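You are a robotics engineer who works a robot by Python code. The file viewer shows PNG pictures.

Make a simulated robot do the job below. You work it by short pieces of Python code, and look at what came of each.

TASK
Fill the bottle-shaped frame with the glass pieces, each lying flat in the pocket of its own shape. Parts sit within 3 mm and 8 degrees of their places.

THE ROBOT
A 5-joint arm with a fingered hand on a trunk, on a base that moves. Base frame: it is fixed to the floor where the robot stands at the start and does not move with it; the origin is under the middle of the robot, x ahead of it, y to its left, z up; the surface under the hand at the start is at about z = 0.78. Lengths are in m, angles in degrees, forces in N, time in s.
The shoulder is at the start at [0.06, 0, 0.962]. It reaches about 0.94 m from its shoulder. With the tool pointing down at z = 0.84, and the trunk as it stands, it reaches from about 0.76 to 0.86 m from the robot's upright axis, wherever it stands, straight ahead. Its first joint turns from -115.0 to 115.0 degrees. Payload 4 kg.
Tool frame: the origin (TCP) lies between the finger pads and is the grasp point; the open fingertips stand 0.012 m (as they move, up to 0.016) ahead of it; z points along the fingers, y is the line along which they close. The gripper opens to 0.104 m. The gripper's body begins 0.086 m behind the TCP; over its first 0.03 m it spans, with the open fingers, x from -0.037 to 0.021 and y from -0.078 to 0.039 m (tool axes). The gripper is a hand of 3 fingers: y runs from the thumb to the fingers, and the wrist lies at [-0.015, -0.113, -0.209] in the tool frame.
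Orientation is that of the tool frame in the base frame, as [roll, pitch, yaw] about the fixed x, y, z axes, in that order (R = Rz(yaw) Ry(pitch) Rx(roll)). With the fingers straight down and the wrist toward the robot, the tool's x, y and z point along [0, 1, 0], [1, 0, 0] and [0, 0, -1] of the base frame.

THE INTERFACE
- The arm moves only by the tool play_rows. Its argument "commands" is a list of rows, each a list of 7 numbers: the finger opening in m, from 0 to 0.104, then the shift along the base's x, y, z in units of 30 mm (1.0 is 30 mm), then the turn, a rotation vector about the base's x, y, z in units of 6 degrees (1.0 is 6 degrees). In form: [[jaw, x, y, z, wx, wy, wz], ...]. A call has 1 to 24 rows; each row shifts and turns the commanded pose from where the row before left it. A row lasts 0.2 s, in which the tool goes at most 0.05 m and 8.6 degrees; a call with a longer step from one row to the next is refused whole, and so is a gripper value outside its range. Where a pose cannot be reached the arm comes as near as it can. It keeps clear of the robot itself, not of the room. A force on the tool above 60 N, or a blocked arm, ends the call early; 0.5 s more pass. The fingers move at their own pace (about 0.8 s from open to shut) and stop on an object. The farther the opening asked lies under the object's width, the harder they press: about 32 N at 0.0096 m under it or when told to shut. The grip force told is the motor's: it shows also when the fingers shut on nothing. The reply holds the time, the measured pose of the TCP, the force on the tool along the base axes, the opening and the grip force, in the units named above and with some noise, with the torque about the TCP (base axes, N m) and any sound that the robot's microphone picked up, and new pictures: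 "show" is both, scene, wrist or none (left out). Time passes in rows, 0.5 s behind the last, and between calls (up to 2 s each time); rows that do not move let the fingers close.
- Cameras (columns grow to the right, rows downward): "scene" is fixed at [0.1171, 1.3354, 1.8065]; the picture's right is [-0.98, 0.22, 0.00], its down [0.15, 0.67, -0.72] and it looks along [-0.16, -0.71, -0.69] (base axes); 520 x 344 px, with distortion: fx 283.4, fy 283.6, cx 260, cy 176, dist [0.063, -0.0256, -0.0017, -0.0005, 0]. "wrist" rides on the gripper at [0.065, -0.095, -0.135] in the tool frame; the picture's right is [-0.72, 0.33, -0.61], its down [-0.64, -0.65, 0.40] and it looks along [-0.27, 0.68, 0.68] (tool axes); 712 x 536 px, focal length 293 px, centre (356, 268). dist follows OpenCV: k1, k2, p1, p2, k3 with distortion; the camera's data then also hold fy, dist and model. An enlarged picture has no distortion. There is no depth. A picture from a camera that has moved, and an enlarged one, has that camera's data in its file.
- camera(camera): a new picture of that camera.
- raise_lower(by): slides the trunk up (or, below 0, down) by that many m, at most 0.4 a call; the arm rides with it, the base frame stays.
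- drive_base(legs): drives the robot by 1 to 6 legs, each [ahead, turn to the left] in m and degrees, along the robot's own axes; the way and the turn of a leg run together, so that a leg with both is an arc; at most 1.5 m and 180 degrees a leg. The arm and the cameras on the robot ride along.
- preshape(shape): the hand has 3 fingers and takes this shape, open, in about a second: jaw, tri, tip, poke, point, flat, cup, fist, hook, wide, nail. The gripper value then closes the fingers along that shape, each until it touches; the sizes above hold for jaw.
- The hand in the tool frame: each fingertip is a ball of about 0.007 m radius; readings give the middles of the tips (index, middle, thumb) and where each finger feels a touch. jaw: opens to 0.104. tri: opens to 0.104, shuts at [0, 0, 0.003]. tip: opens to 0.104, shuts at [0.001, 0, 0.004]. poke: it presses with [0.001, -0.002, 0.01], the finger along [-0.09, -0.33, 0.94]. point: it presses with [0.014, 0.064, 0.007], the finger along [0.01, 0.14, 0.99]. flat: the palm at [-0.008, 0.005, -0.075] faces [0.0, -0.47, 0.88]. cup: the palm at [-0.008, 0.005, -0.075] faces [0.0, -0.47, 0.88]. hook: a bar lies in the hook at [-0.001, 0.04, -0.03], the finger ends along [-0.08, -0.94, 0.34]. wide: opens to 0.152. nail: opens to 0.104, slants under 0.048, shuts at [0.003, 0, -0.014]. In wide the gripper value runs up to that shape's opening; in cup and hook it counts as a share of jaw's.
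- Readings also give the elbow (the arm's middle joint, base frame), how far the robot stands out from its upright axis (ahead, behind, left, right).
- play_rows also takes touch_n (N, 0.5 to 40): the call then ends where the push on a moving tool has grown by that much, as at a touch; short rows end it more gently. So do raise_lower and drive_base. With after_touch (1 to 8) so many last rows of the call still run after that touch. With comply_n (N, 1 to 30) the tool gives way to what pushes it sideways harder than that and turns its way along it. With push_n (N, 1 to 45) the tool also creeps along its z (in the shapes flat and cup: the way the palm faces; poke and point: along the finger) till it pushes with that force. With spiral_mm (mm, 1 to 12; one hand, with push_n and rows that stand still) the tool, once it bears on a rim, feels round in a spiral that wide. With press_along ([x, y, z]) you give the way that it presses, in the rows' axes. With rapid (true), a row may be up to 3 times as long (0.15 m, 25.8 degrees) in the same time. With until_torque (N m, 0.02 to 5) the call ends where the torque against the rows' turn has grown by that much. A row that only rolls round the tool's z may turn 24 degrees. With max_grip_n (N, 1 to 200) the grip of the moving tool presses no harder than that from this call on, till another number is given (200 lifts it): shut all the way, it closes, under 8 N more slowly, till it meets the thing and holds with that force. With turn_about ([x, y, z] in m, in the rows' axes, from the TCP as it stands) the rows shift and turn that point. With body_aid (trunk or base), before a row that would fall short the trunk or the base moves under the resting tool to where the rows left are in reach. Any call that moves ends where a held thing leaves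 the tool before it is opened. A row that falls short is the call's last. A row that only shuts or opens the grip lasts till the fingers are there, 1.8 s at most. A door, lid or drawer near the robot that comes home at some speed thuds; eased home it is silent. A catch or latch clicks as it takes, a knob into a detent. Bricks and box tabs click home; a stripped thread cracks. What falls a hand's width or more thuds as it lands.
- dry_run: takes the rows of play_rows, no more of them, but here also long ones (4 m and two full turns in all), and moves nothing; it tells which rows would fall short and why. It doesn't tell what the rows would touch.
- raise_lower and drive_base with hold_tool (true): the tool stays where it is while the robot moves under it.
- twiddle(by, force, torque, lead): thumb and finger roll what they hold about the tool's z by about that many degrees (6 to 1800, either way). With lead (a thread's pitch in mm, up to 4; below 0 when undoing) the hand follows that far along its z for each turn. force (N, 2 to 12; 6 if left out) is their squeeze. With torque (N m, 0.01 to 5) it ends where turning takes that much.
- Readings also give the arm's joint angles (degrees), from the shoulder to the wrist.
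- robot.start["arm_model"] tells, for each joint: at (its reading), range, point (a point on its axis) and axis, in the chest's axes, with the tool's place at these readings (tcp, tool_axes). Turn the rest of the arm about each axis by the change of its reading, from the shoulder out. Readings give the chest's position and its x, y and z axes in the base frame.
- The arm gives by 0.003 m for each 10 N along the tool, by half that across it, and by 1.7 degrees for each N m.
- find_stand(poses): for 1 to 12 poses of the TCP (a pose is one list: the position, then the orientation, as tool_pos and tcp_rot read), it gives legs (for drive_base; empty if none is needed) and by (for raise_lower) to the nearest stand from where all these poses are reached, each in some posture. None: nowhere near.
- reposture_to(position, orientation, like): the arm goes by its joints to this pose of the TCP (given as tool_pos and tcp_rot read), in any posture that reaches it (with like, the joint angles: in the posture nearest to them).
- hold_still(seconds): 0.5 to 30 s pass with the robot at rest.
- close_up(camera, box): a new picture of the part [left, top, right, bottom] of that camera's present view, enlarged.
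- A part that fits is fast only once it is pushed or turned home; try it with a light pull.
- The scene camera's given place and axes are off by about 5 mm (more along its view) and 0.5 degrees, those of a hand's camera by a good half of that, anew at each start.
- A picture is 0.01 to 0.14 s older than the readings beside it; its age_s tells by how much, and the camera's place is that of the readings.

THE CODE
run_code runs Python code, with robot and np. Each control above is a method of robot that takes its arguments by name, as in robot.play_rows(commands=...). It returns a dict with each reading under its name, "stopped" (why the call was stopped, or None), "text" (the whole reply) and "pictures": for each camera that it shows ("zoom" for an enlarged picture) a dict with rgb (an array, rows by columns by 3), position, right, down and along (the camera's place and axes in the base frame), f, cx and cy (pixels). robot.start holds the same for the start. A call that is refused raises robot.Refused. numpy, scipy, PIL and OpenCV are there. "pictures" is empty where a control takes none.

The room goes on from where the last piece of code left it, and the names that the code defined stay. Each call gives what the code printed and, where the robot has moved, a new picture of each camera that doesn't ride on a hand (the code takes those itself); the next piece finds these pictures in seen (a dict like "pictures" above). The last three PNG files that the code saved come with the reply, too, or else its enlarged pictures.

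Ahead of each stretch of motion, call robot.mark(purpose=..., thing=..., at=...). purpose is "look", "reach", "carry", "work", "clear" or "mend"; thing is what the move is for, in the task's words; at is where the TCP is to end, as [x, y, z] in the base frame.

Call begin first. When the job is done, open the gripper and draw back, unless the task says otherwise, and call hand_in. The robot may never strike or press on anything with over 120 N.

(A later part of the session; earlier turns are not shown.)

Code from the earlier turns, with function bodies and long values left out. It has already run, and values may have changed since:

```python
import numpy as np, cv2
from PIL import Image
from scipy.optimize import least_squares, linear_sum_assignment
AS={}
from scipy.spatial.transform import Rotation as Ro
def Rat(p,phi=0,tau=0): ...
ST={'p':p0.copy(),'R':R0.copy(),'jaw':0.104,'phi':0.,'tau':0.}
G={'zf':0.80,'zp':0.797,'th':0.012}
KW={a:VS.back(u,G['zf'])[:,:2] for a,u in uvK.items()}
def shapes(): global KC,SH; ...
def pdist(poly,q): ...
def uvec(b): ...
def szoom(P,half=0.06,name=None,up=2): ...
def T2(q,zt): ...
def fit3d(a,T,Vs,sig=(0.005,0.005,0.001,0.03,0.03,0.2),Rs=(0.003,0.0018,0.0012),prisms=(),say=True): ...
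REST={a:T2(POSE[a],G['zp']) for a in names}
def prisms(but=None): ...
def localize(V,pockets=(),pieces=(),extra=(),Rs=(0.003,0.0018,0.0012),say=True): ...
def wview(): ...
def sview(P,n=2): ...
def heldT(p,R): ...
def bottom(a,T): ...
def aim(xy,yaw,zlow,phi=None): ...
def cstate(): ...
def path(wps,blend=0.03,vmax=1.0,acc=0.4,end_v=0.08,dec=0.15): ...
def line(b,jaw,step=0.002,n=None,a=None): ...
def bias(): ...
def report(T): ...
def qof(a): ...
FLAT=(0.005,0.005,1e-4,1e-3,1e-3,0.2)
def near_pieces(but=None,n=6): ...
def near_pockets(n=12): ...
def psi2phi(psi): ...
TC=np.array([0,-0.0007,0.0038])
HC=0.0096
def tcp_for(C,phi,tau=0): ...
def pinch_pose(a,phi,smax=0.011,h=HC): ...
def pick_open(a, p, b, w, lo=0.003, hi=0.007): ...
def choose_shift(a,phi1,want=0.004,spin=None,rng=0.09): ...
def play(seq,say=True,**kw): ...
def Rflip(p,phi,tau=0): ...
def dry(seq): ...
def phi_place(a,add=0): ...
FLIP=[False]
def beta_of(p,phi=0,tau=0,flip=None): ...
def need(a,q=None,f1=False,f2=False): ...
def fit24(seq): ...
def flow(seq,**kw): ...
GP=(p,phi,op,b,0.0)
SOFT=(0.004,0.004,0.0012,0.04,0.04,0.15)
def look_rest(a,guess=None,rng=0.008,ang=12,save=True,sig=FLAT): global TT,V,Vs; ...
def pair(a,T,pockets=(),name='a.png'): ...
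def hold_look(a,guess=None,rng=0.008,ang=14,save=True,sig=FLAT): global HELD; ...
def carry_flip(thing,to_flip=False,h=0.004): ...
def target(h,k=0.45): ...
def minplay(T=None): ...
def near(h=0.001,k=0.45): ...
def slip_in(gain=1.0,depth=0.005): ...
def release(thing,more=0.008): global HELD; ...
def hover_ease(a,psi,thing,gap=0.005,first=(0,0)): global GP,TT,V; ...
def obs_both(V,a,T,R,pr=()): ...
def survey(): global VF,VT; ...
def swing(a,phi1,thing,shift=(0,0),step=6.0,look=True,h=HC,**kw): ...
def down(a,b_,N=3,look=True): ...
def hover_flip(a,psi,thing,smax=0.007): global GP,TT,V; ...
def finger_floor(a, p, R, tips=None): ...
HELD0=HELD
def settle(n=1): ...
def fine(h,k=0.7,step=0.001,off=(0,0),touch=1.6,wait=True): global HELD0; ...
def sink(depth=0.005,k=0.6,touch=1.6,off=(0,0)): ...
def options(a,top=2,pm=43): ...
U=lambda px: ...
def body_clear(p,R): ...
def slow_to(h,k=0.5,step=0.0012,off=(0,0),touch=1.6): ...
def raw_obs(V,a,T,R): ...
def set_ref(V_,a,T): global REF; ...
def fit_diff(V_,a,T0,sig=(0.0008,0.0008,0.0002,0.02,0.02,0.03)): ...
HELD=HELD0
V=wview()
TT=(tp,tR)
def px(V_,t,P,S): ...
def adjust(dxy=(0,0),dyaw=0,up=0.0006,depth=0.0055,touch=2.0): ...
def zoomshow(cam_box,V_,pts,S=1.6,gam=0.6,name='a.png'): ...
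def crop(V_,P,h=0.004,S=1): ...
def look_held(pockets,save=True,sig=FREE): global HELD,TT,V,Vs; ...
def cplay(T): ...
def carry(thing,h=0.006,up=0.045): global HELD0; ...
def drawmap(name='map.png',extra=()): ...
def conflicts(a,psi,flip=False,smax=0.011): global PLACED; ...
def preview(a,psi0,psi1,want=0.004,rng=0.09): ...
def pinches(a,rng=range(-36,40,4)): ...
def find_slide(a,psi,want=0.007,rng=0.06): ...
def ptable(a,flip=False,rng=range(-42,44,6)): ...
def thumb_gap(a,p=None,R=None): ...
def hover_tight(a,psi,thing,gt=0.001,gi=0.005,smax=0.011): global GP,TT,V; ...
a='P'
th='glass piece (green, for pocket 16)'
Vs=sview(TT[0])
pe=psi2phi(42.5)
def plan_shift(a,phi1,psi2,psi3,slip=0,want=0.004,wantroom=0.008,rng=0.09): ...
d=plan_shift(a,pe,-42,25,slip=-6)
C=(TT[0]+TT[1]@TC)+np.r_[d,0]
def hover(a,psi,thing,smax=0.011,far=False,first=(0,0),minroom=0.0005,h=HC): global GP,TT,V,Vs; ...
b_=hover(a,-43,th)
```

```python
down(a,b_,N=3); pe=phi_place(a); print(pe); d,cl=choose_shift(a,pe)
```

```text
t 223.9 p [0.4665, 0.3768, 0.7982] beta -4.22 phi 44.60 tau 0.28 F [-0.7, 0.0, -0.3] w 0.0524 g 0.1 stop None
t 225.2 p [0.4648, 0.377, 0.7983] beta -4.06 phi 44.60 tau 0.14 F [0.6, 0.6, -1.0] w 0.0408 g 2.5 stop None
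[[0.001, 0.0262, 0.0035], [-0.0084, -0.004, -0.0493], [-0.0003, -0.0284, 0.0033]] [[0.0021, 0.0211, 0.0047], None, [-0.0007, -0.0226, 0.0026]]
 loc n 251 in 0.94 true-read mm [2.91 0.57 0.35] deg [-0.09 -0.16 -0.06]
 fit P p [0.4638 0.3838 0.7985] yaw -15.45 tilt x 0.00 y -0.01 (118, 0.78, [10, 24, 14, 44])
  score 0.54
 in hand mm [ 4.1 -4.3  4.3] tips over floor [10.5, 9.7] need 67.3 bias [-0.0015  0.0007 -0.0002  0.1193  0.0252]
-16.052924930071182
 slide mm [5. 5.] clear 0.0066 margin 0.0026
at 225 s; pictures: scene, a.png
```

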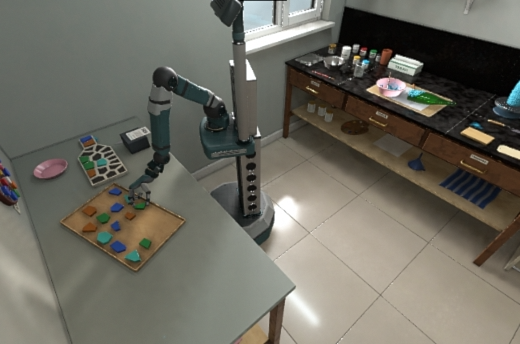

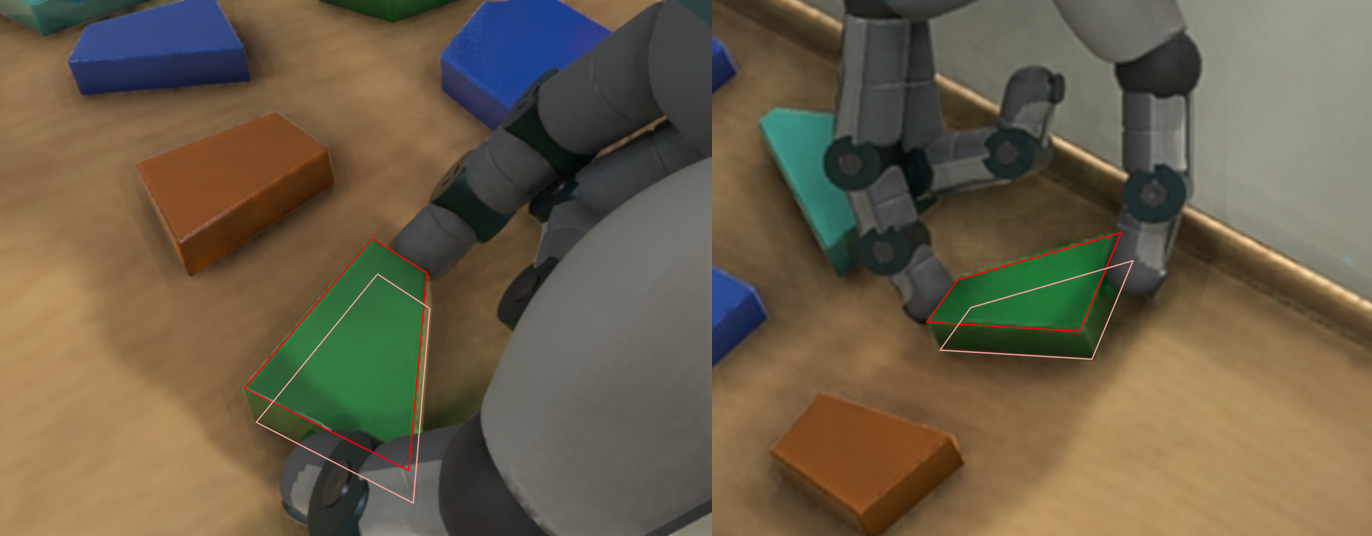

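```python
swing(a,-8.0,th,d); print(phi_place(a))
```

```text
t 228.9 p [0.4708, 0.3863, 0.7981] beta 52.76 phi -8.10 tau -0.40 F [-0.4, -0.1, 0.9] w 0.038 g 3.0 stop None
[[0.0004, 0.025, 0.0044], [-0.0093, -0.0038, -0.0531], [0.0001, -0.0273, 0.0029]] [[0.0009, 0.0198, 0.0032], None, [-0.0003, -0.0213, 0.0027]]
 expect [ 0.4674  0.3844 41.3669]
 loc n 211 in 0.88 true-read mm [-0.74 -0.39  1.09] deg [0.2  0.05 0.09]
 fit P p [0.4639 0.3851 0.7993] yaw 45.17 tilt x -1.88 y -3.18 (114, 0.9, [22, 46, 9, 26])
  score 0.61
 in hand mm [ 4.3 -4.3 -0.7] tips over floor [8.6, 9.7] need 6.7 bias [ 6.000e-04  1.000e-03  3.000e-04 -5.990e-02  5.213e-01]
-12.976015491770443
at 229 s; pictures: scene, a.png
```

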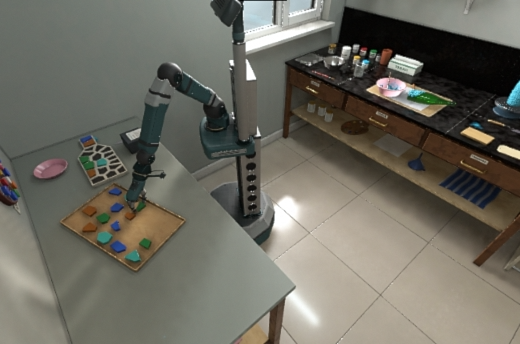

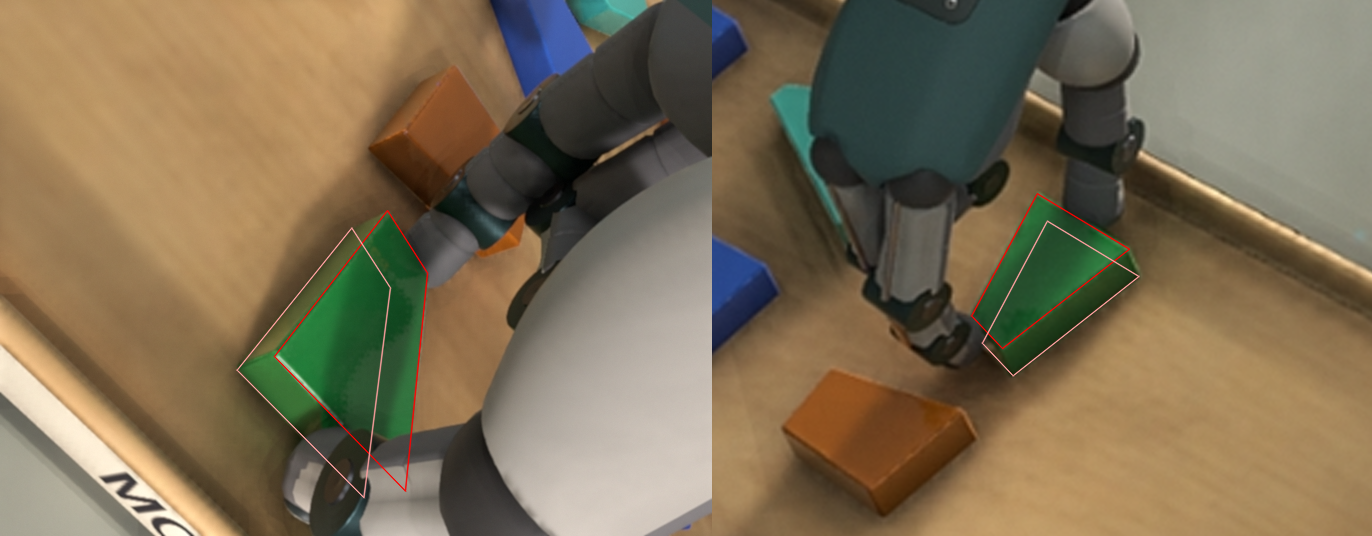

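```python
swing(a,-16.3,th,np.zeros(2)); print(phi_place(a)); x=aim(KC[AS[a]],0,G['zf']); R=Rat(x[:3],x[3],x[4]); T=heldT(x[:3],R); print(x,(bottom(a,T)[:,2]-G['zf'])*1000,finger_floor(a,x[:3],R))
```

```text
t 230.3 p [0.4695, 0.3864, 0.8007] beta 63.86 phi -16.30 tau -0.19 F [-0.4, -0.6, -0.1] w 0.0378 g 3.0 stop None
[[0.0004, 0.025, 0.0044], [-0.0093, -0.0038, -0.0531], [0.0001, -0.0273, 0.0029]] [[0.0011, 0.0194, 0.0043], None, [-0.001, -0.0218, 0.0035]]
 expect [ 0.464   0.3839 56.3265]
 loc n 120 in 0.86 true-read mm [-0.11  0.49 -0.83] deg [ 0.09 -0.1  -0.08]
 fit P p [0.4652 0.3769 0.7988] yaw 55.14 tilt x -1.62 y -0.91 (40, 0.95, [0, 15, 5, 18])
  score 0.33
 in hand mm [ -0.3 -10.8   1.2] tips over floor [9.3, 10.6] need -4.0 bias [ 7.000e-04  2.000e-04 -3.000e-04  5.630e-02  3.149e-01]
-13.346100468304423
[  0.7768661   -0.10493645   0.81301108 -13.73669088  -1.37113153] [6.69549643e-01 4.66293670e-12 2.45091747e-01 5.24998774e-01] [(3.2, 'frame'), (1.3, 'frame')]
at 230 s; pictures: scene, a.png
```

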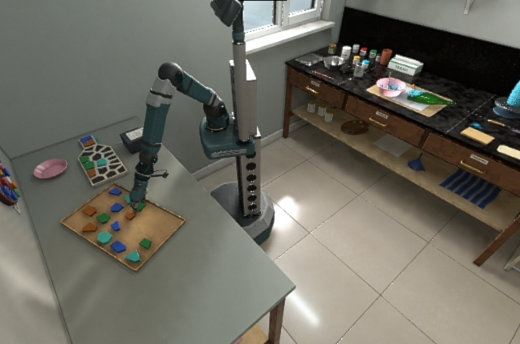

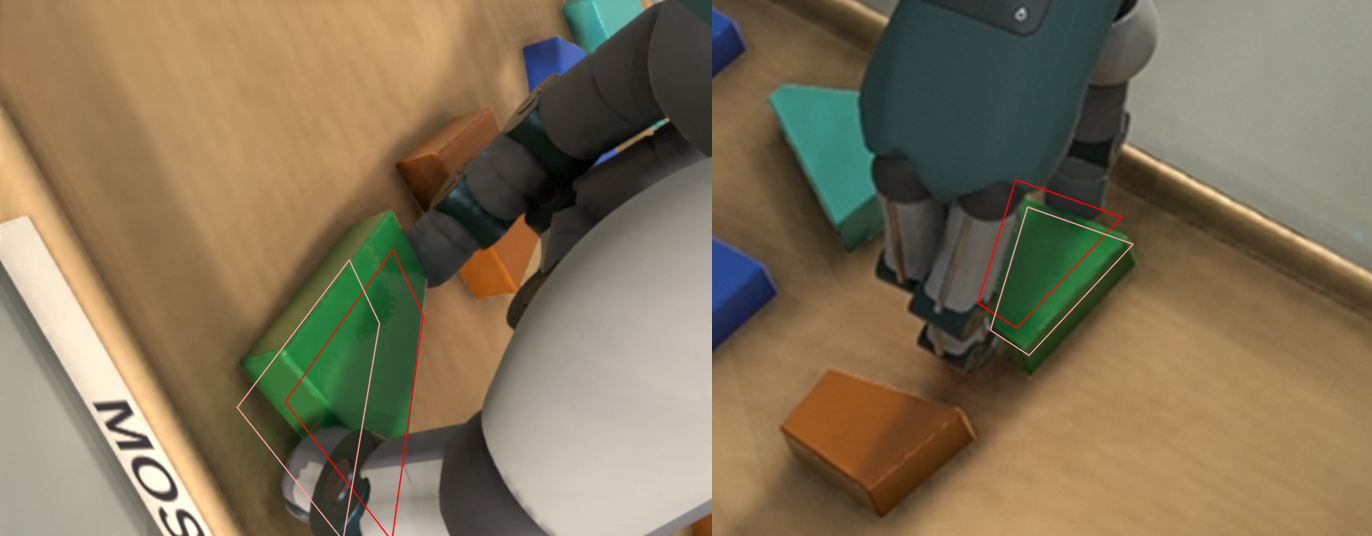

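```python
print(SOFT,FLAT)
def refit(a,g,tilt=0,sig=(0.003,0.003,0.001,0.06,0.06,0.1)):
    global HELD,V,Vs,TT
    V=wview(); TT=localize(V,pieces=near_pieces(a)); Vs=sview(TT[0]); tp,tR=TT
    T0=T2(g,G['zp']); T0=(T0[0]+[0,0,abs(np.radians(tilt))*0.012],Ro.from_rotvec(np.radians(tilt)*tR[:,1]).as_matrix()@T0[1])
    T,info=fit3d(a,T0,[V,Vs],sig=sig,Rs=(0.0025,0.0018,0.0012),prisms=prisms(a)); REST[a]=T; HELD=(a,tR.T@(T[0]-tp),tR.T@T[1]); pair(a,T)
    print(' in hand mm',(HELD[1]*1000).round(1),'bottom over floor',((bottom(a,T)[:,2]-G['floor'])*1000).round(1),'need %.1f'%need(a,f1=FLIP[0]))
def at_pocket(a):
    x=aim(KC[AS[a]],0,G['zf']); R=Rat(x[:3],x[3],x[4]); T=heldT(x[:3],R); print('at pocket',x.round(4),((bottom(a,T)[:,2]-G['zf'])*1000).round(1),finger_floor(a,x[:3],R))
refit('P',[0.4640,0.3839,56.3],-4); at_pocket('P')
```

```text
(0.004, 0.004, 0.0012, 0.04, 0.04, 0.15) (0.005, 0.005, 0.0001, 0.001, 0.001, 0.2)
 loc n 123 in 0.85 true-read mm [-0.14  0.51 -0.82] deg [ 0.09 -0.1  -0.08]
 fit P p [0.4628 0.3849 0.8001] yaw 56.03 tilt x -3.46 y -6.85 (112, 0.89, [28, 20, 8, 44])
 in hand mm [ 4.7 -4.7 -1.7] bottom over floor [-0.2  4.5  2.6  0.7] need -4.3
at pocket [  0.7715  -0.1106   0.812  -12.9992  -0.3741] [0.  2.7 1.6 0.5] [(1.8, 'frame'), (0.8, 'frame')]
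at 230 s; pictures: a.png
```

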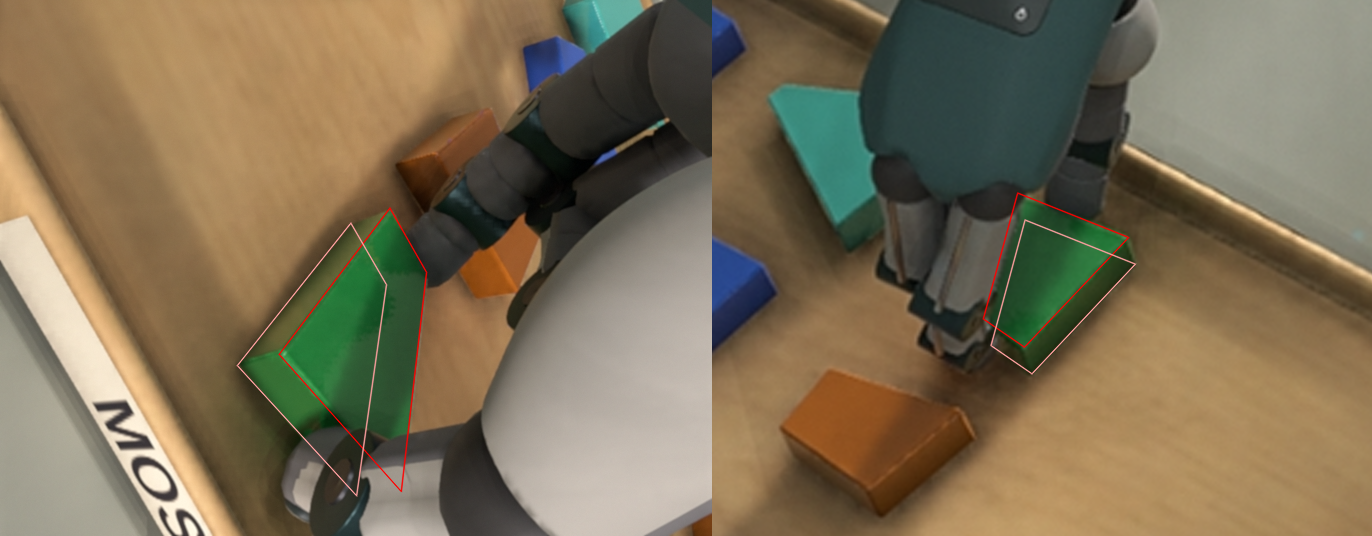

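```python
T=REST['P']; top=np.c_[SH['P'],np.zeros(4)]@T[1].T+T[0]
t=zoomshow([285,275,375,390],V,[(top,(255,0,0)),(bottom('P',T),(255,255,0))],1.8)
```

```text
at 230 s; pictures: a.png
```

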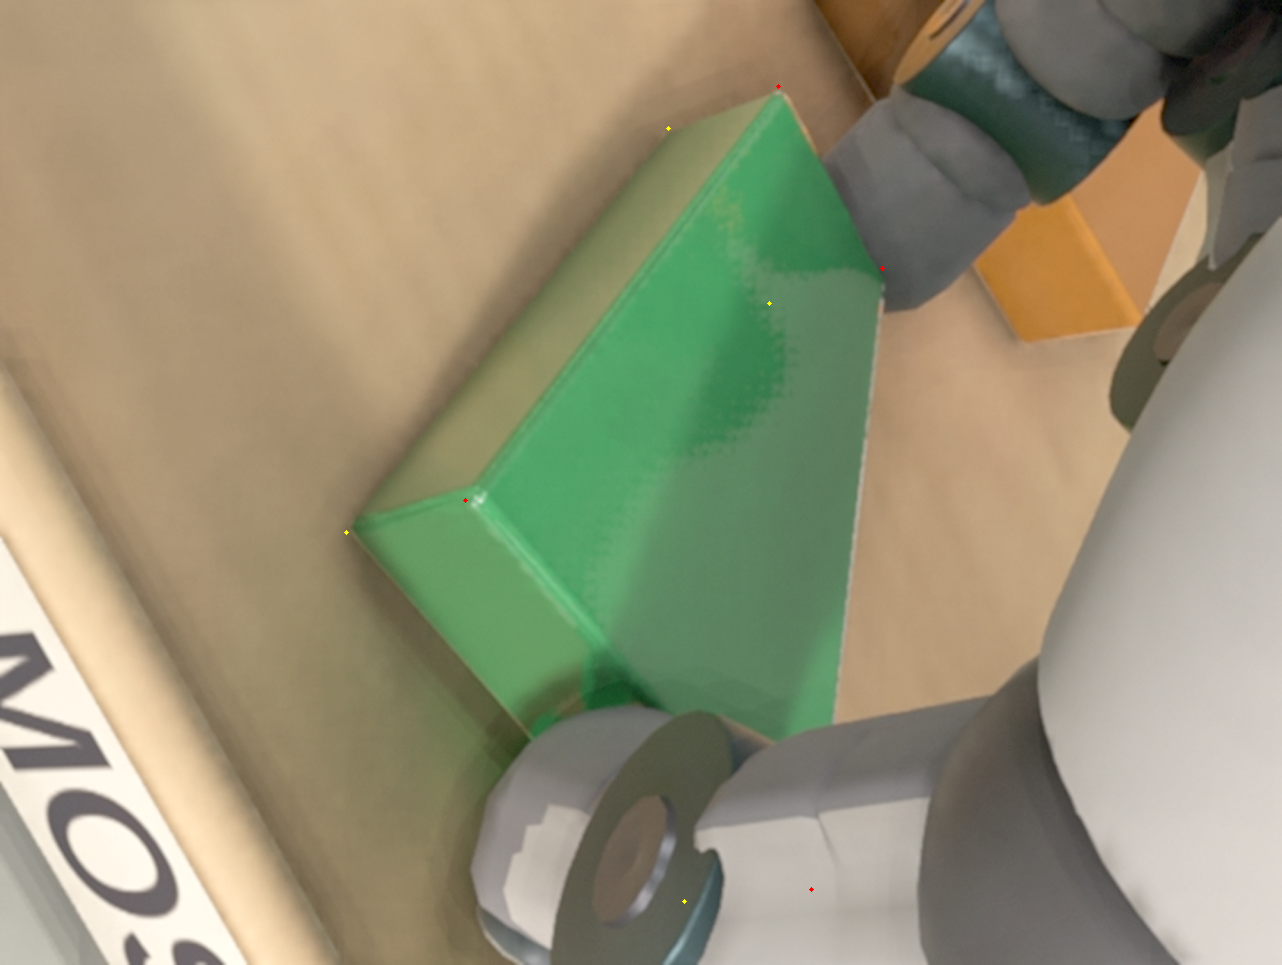

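```python
T=carry(th,h=0.006); cplay(T)
```

```text
ref [(3, np.float64(-0.01195472007580531), 41), (2, np.float64(0.0), 12), (3, np.float64(0.0), 39), (1, np.float64(0.0), 32), (0, np.float64(-0.01195472007580531), 19)]
at pocket phi -13.0 tau -0.4 tilt 4.3 {'box': 0.108, 'wall': 0.143, 'floor': 0.025} [(1.8, 'frame'), (0.8, 'frame')]
t 234.5 p [0.7693, -0.1102, 0.8177] beta 7.66 phi -13.20 tau -0.68 F [0.3, 0.6, -1.0] w 0.0379 g 3.4 stop None
 settled by [-0.2  0.  -0.2] [[0.0007, 0.0241, 0.0043], [-0.0093, -0.0038, -0.0531], [0.0001, -0.0273, 0.0029]] [[0.0011, 0.0198, 0.0031], None, [0.0002, -0.0215, 0.0028]]
 loc n 387 in 0.96 true-read mm [ 1.82 -1.22 -0.07] deg [-0.02 -0.02 -0.03]
 edges (no., z, n, mm since pick): [(3, np.float64(-0.01195472007580531), 23, -0.25), (2, np.float64(0.0), 6, -1.6), (1, np.float64(0.0), 20, 0.13), (0, np.float64(-0.01195472007580531), 2, 1.99)] in 0.80
 since pick: mm [ 0.13 -0.15 -0.06] deg [ 2.9 -2.6  0.1]
 err mm [-1.05 -1.17] yaw -0.59 play [-0.3 -0.1  1.6  2.5] bottom over rim [5.4 9.9 6.5 4.4]
 bias [-0.0007  0.002   0.0014  0.2256  0.5209]
 corners (play to its two walls, height): [([-0.0, 2.5], 5.4), ([-0.3, 0.5], 9.9), ([-0.1, 1.8], 6.5), ([1.6, 3.0], 4.4)]
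at 235 s; pictures: scene, a.png
```

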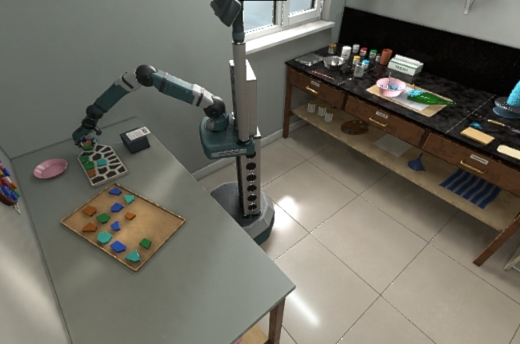

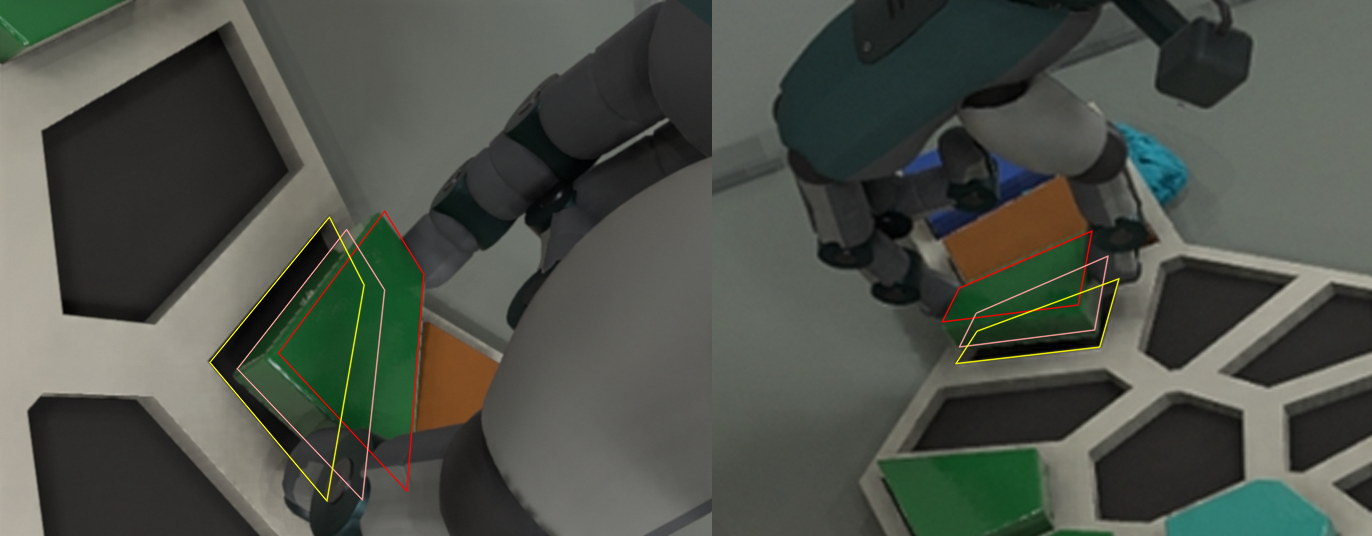

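```python
def rot_pinch(T,tilt=0,yaw=0,roll=0,d=(0,0,0)):
    tp,tR=TT; C=tp+tR@TC; u=tR[:,1]; Q=Ro.from_rotvec(np.radians(yaw)*np.array([0,0,1.])).as_matrix()@Ro.from_rotvec(np.radians(tilt)*u+np.radians(roll)*np.cross(u,[0,0,1.])).as_matrix()
    return (C+Q@(T[0]-C)+np.array(d),Q@T[1])
def multi(a,T0,tilts=(-8,-4,0,4,8),yaws=(-5,0,5),sig=(0.0015,0.0015,0.0015,0.06,0.06,0.06),top=4):
    out=[]
    for t_ in tilts:
        for y_ in yaws:
            T,info=fit3d(a,rot_pinch(T0,t_,y_),[V,Vs],sig=sig,Rs=(0.0025,0.0016,0.0012),say=False)
            if info: out.append((info[0]*info[1],t_,y_,T,info))
    out.sort(key=lambda o:-o[0])
    for o in out[:top]: print(round(o[0]),o[1],o[2],o[4]); report(o[3])
    return out[0][3]
Vs=sview(TT[0]); Vs.d=np.zeros(6)
T=multi('P',(TT[0]+TT[1]@HELD0[1],TT[1]@HELD0[2])); pair('P',T,[16],'b.png')
top=np.c_[SH['P'],np.zeros(4)]@T[1].T+T[0]; K3=np.c_[KW[16],np.full(len(KW[16]),G['zf'])]
t=zoomshow([280,275,370,390],V,[(top,(255,0,0)),(bottom('P',T),(255,0,255)),(K3,(255,255,0))],1.8)
```

```text
111 -4 -5 (148, 0.75, [20, 45, 9, 37])
 err mm [-0.65 -1.56] yaw -0.44 play [ 0.2 -0.8  1.   3.6] bottom over rim [ 2.8 11.2  7.2  3.6]
110 0 -5 (143, 0.77, [17, 45, 8, 40])
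 err mm [-0.72 -1.53] yaw -0.34 play [ 0.1 -0.7  1.1  3.4] bottom over rim [ 3.2 10.9  7.1  3.8]
109 -4 0 (144, 0.76, [18, 45, 7, 40])
 err mm [-0.67 -1.56] yaw -0.09 play [ 0.3 -0.7  1.1  3.5] bottom over rim [ 3.  10.9  7.2  3.8]
109 4 0 (135, 0.81, [17, 45, 5, 42])
 err mm [-0.63 -1.56] yaw 0.26 play [ 0.3 -0.5  1.2  3.3] bottom over rim [ 3.4 10.3  7.1  4.1]
at 235 s; pictures: b.png, a.png
```

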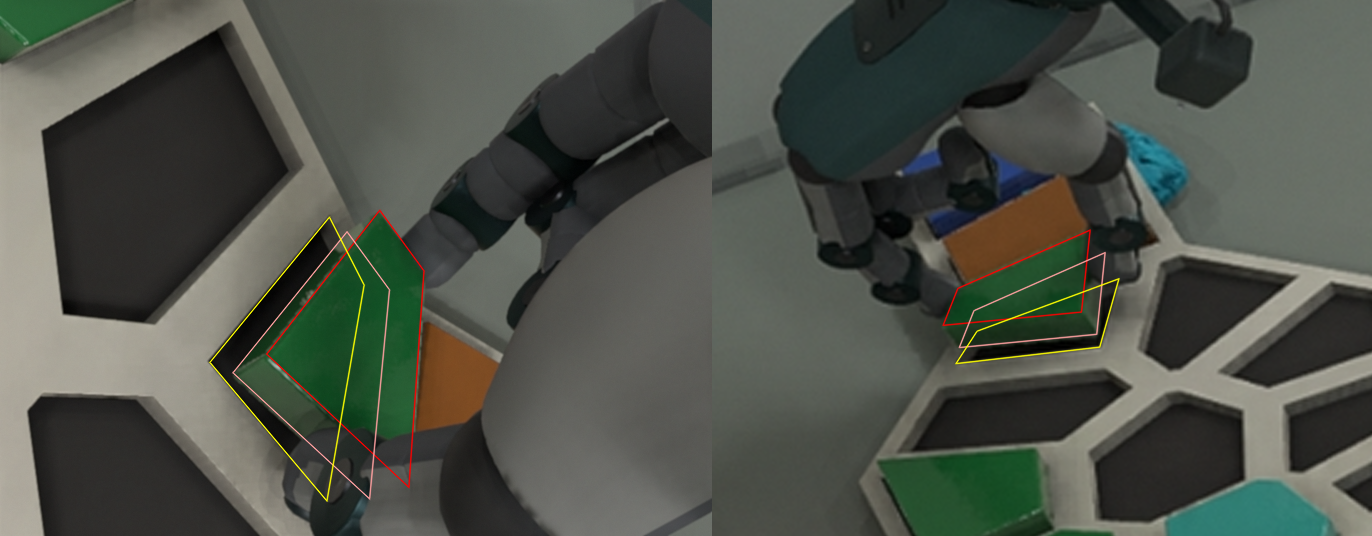

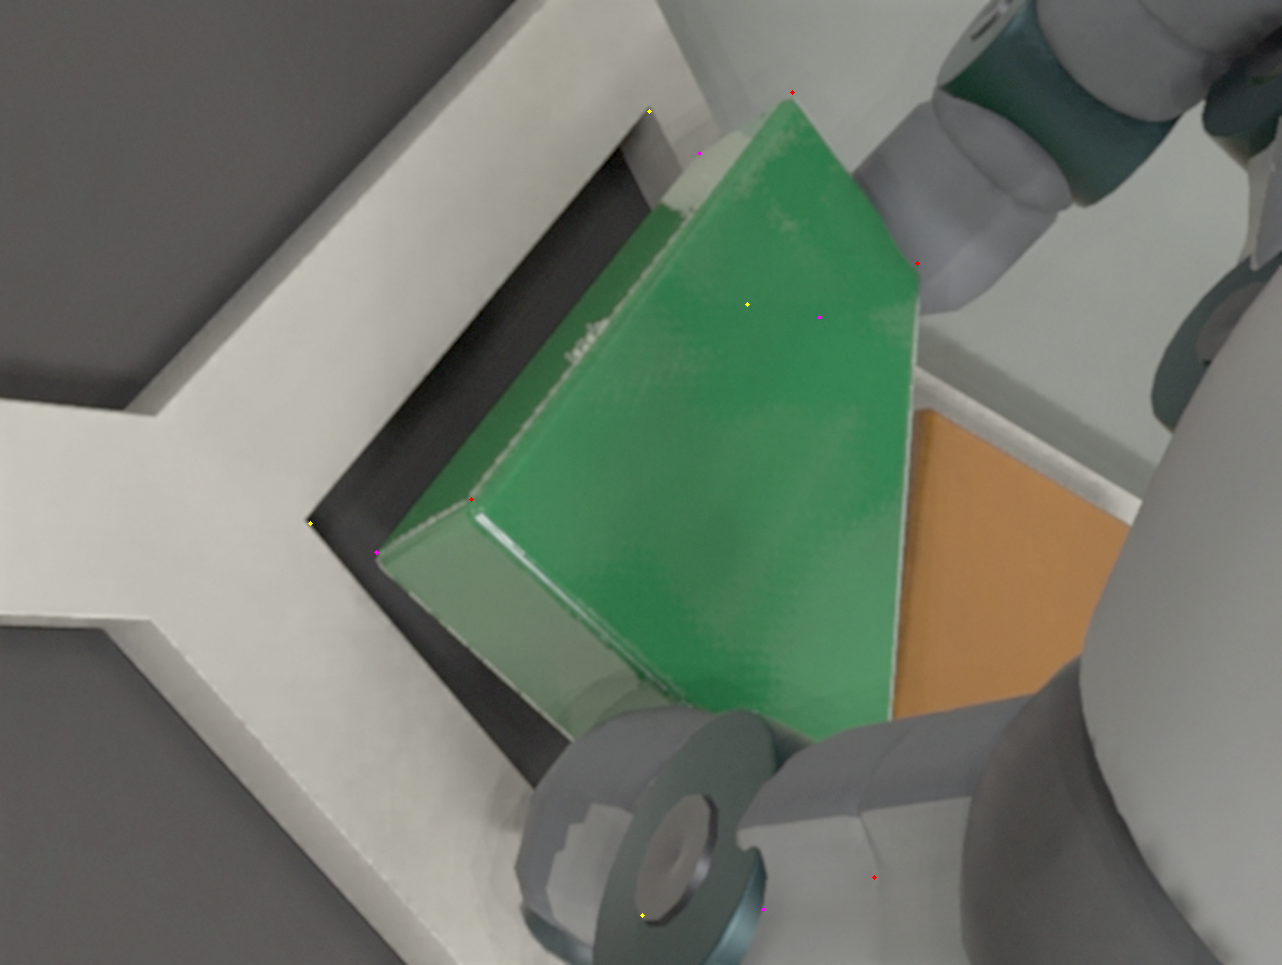

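```python
def flat_of(T):
    a=HELD[0]; B=bottom(a,T); c=B[np.argmin(B[:,2])]; z=T[1][:,2]; ax=np.cross(z,[0,0,1.]); n=np.linalg.norm(ax)
    Q=Ro.from_rotvec(ax/max(n,1e-9)*np.arcsin(n)).as_matrix(); return (c+Q@(T[0]-c),Q@T[1])
def set_held(T):
    global HELD
    HELD=(HELD[0],TT[1].T@(T[0]-TT[0]),TT[1].T@T[1])
T,info=fit3d('P',T,[V,Vs],sig=(0.003,0.003,0.003,0.1,0.1,0.1),Rs=(0.0016,0.0012)); report(T); report(flat_of(T)); cplay(T)
T2_,info=fit3d('P',T,[V],sig=(0.001,0.001,0.001,0.1,0.1,0.1),Rs=(0.0016,0.0012)); report(T2_); report(flat_of(T2_))
# hand-picked corners in the close picture
obs=[('t',3,(792,97)),('t',2,(921,276)),('t',0,(472,505)),('b',0,(375,558))]
def corner_fit(t,S,obs,T0,sig=(0.0015,0.0015,0.0015,0.2,0.2,0.2)):
    a=HELD[0]; mk=lambda x:(T0[0]+x[:3],Ro.from_rotvec(x[3:]).as_matrix()@T0[1])
    def f(x):
        T=mk(x); P=np.array([T[0]+T[1]@np.r_[SH[a][i],0 if k=='t' else -G['th']] for k,i,_ in obs])
        return np.r_[(px(V,t,P,S)-np.array([o[2] for o in obs])).ravel()/4,x/np.array(sig)]
    r=least_squares(f,np.zeros(6),x_scale=np.r_[[1e-3]*3,[0.03]*3]); print((r.fun[:-6]*4).round(1)); return mk(r.x)
T3=corner_fit(t,1.8,obs,T); report(T3); report(flat_of(T3))
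```

```text
fit P p [ 0.7657 -0.1062  0.8171] yaw -0.38 tilt x -15.43 y -0.89 (156, 0.7, [20, 42, 9, 38])
 err mm [-0.42 -1.62] yaw -0.26 play [ 0.5 -1.   0.7  3.9] bottom over rim [ 2.2 11.7  7.3  3.2]
 err mm [-0.34 -2.95] yaw -0.26 play [ 0.5 -1.6  0.7  3.9] bottom over rim [2.2 2.2 2.2 2.2]
 corners (play to its two walls, height): [([0.7, 3.9], 2.2), ([-0.2, 0.5], 11.7), ([-1.0, 0.9], 7.3), ([0.7, 3.9], 3.2)]
 fit P p [ 0.7655 -0.1059  0.8173] yaw -0.51 tilt x -16.32 y -0.83 (65, 1.0, [15, 21, 6, 23])
 err mm [-0.66 -1.47] yaw -0.39 play [ 0.2 -0.8  0.9  3.8] bottom over rim [ 2.3 12.3  7.6  3.3]
 err mm [-0.58 -2.91] yaw -0.39 play [ 0.2 -1.5  0.9  3.8] bottom over rim [2.3 2.3 2.3 2.3]
[ 2.3  2.9 -2.2 -3.2 -0.3 -0.2  0.2  0.2]
 err mm [-1.24 -1.82] yaw -0.97 play [-0.6 -1.   1.4  3.7] bottom over rim [ 3.1 11.5  7.4  3.8]
 err mm [-1.21 -2.94] yaw -0.97 play [-0.6 -1.4  1.3  3.7] bottom over rim [3.1 3.1 3.1 3.1]
at 235 s; pictures: none, as the robot has not moved
```

```python
set_held(T2_); HELD0=HELD; print(set_ref(V,'P',T2_))
def shift_down(dxy,dz,touch=2.5,pre=0.0008):
    c=cstate(); c[:2]+=dxy; c[2]-=pre; c2=c.copy(); c2[2]-=dz-pre
    r=play(line(c,0,n=3)+line(c2,0,0.001,a=c),touch_n=touch); print(r.get('touch')); settle()
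    T=look_held(near_pockets()); print(' flat:',end=''); report(flat_of(T)); cplay(T); print(' bias',bias().round(4),'fingers may sink',finger_floor(HELD[0],*TT)); return T
T=shift_down([0.0005,0.0024],0.005)
```

```text
[(3, np.float64(-0.01195472007580531), 36), (0, np.float64(0.0), 20), (2, np.float64(0.0), 12), (1, np.float64(0.0), 34)]
t 237.0 p [0.7725, -0.1079, 0.8142] beta 7.78 phi -13.10 tau -0.78 F [-0.1, -1.0, 0.8] w 0.0379 g 3.2 stop None
[[0.0009, 0.0188, 0.0036], None, [-0.0007, -0.0222, 0.0036]]
 settled by [-0.1  0.   0.1] [[0.0007, 0.0241, 0.0043], [-0.0093, -0.0038, -0.0531], [0.0001, -0.0273, 0.0029]] [[0.0013, 0.0189, 0.0042], None, [-0.0012, -0.0221, 0.0029]]
 loc n 365 in 0.96 true-read mm [-0.25 -0.42 -1.23] deg [ 0.01 -0.   -0.02]
 edges (no., z, n, mm since pick): [(0, np.float64(0.0), 12, -0.24), (2, np.float64(0.0), 6, 0.46), (1, np.float64(0.0), 21, -0.23)] in 1.00
 since pick: mm [ 0.12  0.13 -0.18] deg [-0.3  1.7  0.8]
 err mm [0.68 2.09] yaw -0.97 play [ 1.4  1.7  0.2 -0.2] bottom over rim [-1.7  7.2  3.3 -0.5]
 flat: err mm [0.76 0.87] yaw -0.97 play [ 1.4  1.1  0.1 -0.2] bottom over rim [-1.7 -1.7 -1.7 -1.7]
 corners (play to its two walls, height): [([-0.2, 2.0], -1.7), ([1.4, 2.9], 7.2), ([0.6, 1.7], 3.3), ([0.2, 0.4], -0.5)]
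 bias [-0.0014  0.0013  0.0007  0.0949  0.6082] fingers may sink [(3.1, 'frame'), (1.6, 'frame')]
at 238 s; pictures: scene, a.png
```

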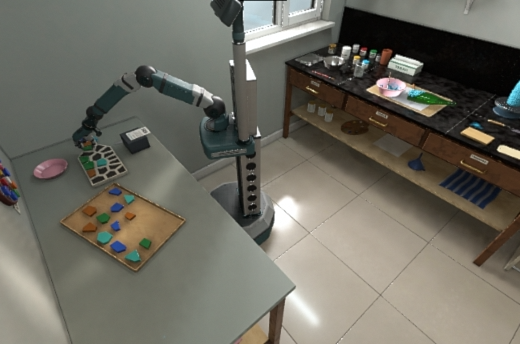

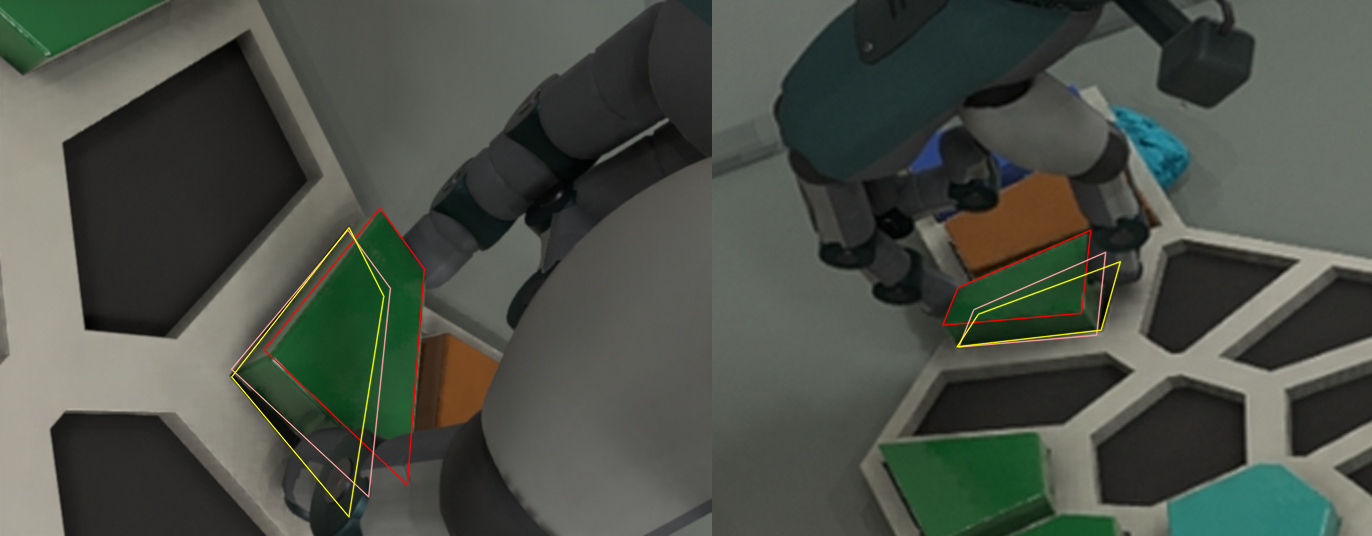

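```python
T=shift_down([-0.0005,-0.0006],0.0022,touch=3,pre=0.0002)
```

```text
t 239.1 p [0.7694, -0.109, 0.8123] beta 7.78 phi -13.10 tau -0.78 F [0.0, 0.2, -0.5] w 0.0369 g 3.2 stop None
[[0.0012, 0.0193, 0.0044], None, [-0.0013, -0.0226, 0.0026]]
 settled by [0.  0.1 0.1] [[0.0007, 0.0241, 0.0043], [-0.0093, -0.0038, -0.0531], [-0.0014, -0.0278, 0.0028]] [[0.001, 0.0185, 0.0042], None, [-0.0001, -0.0219, 0.003]]
 loc n 374 in 0.97 true-read mm [ 1.79 -0.3  -0.96] deg [-0.04 -0.04 -0.04]
 edges (no., z, n, mm since pick): [(0, np.float64(0.0), 12, 0.33), (2, np.float64(0.0), 6, -0.1), (1, np.float64(0.0), 21, 0.11)] in 1.00
 since pick: mm [-0.1  -0.22  0.01] deg [-0.4 -0.5 -0.3]
 err mm [-0.51  0.56] yaw 0.07 play [0.5 1.1 1.3 1.7] bottom over rim [-3.9  6.3  1.8 -2.5]
 flat: err mm [-0.38 -0.94] yaw 0.07 play [0.6 0.3 1.2 1.9] bottom over rim [-3.9 -3.9 -3.9 -3.9]
 corners (play to its two walls, height): [([0.6, 2.0], -3.9), ([0.5, 1.7], 6.3), ([1.1, 1.4], 1.8), ([1.3, 1.7], -2.5)]
 bias [-9.000e-04  1.600e-03  2.000e-04  1.454e-01  6.358e-01] fingers may sink [(1.4, 'frame'), (0.4, 'frame')]
at 240 s; pictures: scene, a.png
```

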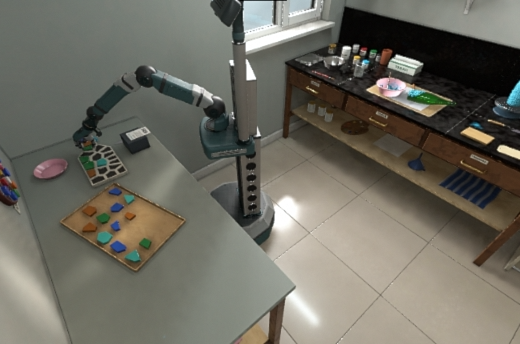

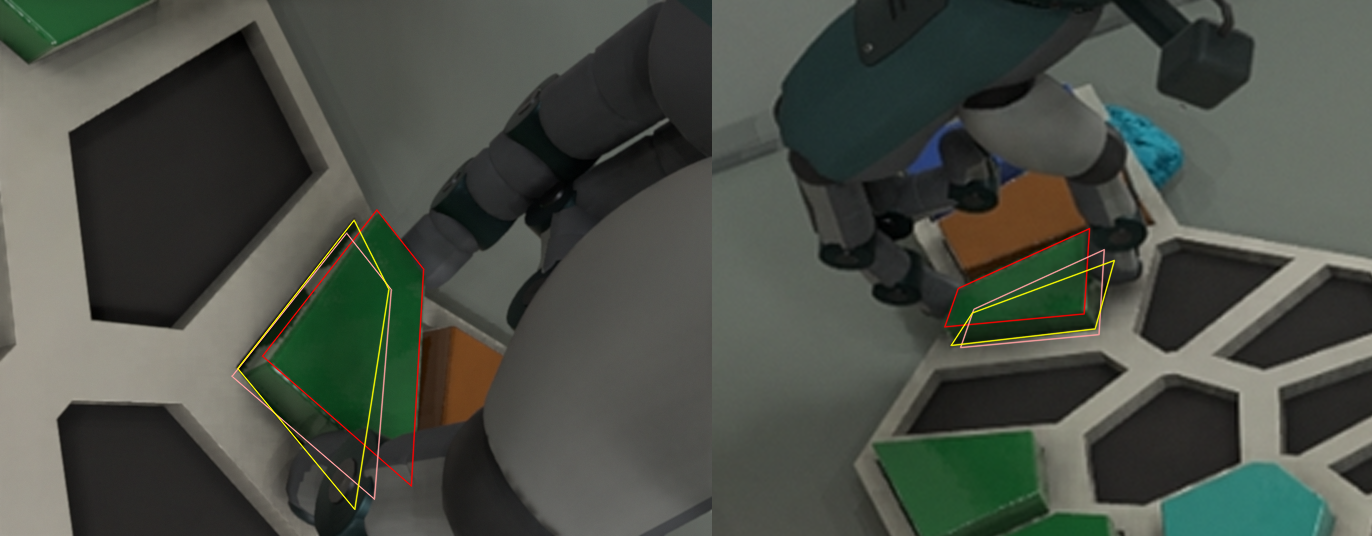

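```python
release(th,more=0.007)
```

```text
t 240.7 p [0.7694, -0.1089, 0.8125] beta 7.78 phi -13.10 tau -0.78 F [-0.2, 0.2, -0.6] w 0.0427 g 0.0 stop None
None
 loc n 373 in 0.96 true-read mm [ 1.75 -0.31 -0.95] deg [-0.03 -0.04 -0.05]
 seat P 270 d mm [ 0.3 -0.2] yaw 2.1 top over rim [ 6.2 12.2  9.   6.4] (100, 0.79, [17, 42, 4, 16])
 seat P None d mm [0.5 1.3] yaw 3.0 top over rim [7.5 8.1 7.7 7.4] (77, 0.86, [13, 3, 7, 43])
at 241 s; pictures: scene, a.png
```

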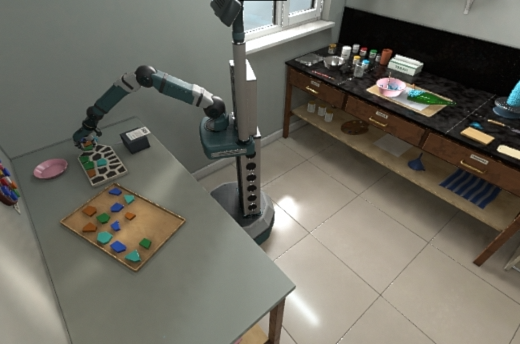

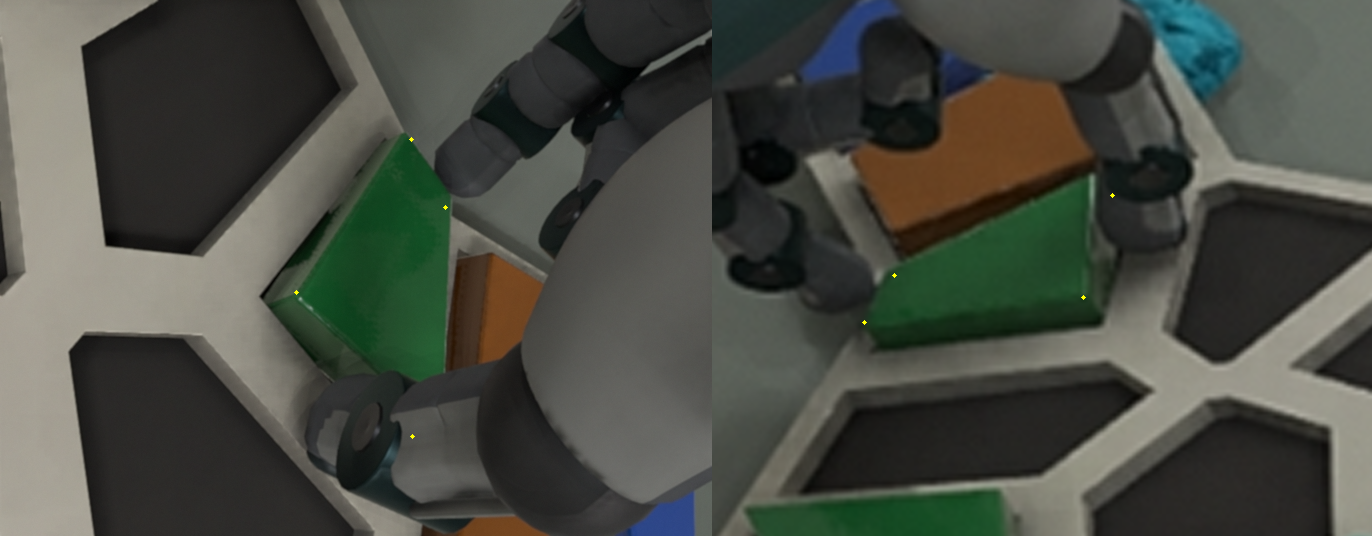

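```python
HELD=('P',None,None); T=REST['P']
T,info=fit3d('P',T,[V,Vs],sig=(0.002,0.002,0.001,0.06,0.06,0.06),Rs=(0.0016,0.0012)); report(T); cplay(T); report(flat_of(T))
top=np.c_[SH['P'],np.zeros(4)]@T[1].T+T[0]; tips=[TT[0]+TT[1]@np.array(x) for x in ST['r']['fingertips'][::2]]
print(ST['r']['fingertips'],[ (round(pdist(top[:,:2],x[:2])*1000,1),round((x[2]-G['zf'])*1000,1)) for x in tips]); print(KW[16].round(4),top.round(4),np.round(tips,4))
t=zoomshow([280,275,370,390],V,[(top,(255,0,0)),(bottom('P',T),(255,0,255)),(K3,(255,255,0))],1.8); HELD=None
z=szoom(np.r_[KC[16],0.805],0.03); S=2.6; im=cv2.resize(z['rgb'],None,fx=S,fy=S,interpolation=cv2.INTER_CUBIC); im=(255*(im/255.)**0.6).astype(np.uint8)
for P,c in ((top,(255,0,0)),(K3,(255,255,0))):
    for u in px(Vs,z,P,S): cv2.circle(im,(int(round(u[0])),int(round(u[1]))),2,c,-1)
Image.fromarray(cv2.resize(im[300:650,450:950],None,fx=2,fy=2,interpolation=cv2.INTER_CUBIC)).save('b.png')
```

```text
fit P p [ 0.766  -0.1056  0.8088] yaw 3.48 tilt x -9.59 y -1.51 (131, 0.83, [17, 41, 11, 40])
 err mm [-0.04 -0.17] yaw 3.61 play [ 0.2 -0.9  1.   0.3] bottom over rim [-4.9  1.  -1.5 -4. ]
 corners (play to its two walls, height): [([0.2, 3.1], -4.9), ([-0.9, 2.4], 1.0), ([1.0, 1.6], -1.5), ([0.3, 1.9], -4.0)]
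 err mm [ 0.07 -0.88] yaw 3.61 play [ 0.2 -1.4  0.9  0.4] bottom over rim [-4.9 -4.9 -4.9 -4.9]
[[0.0007, 0.0281, 0.0041], [-0.0087, -0.0044, -0.0492], [-0.0007, -0.0298, 0.0026]] [(np.float64(10.7), np.float64(8.4)), (np.float64(7.0), np.float64(9.4))]
[[ 0.7472 -0.0922]
 [ 0.7478 -0.1303]
 [ 0.7891 -0.1104]
 [ 0.7924 -0.0934]] [[ 0.7471 -0.0933  0.8062]
 [ 0.7499 -0.1282  0.8122]
 [ 0.7881 -0.107   0.8097]
 [ 0.7901 -0.0917  0.8071]] [[ 0.7991 -0.1057  0.8078]
 [ 0.7418 -0.1145  0.8088]]
at 241 s; pictures: a.png, b.png
```

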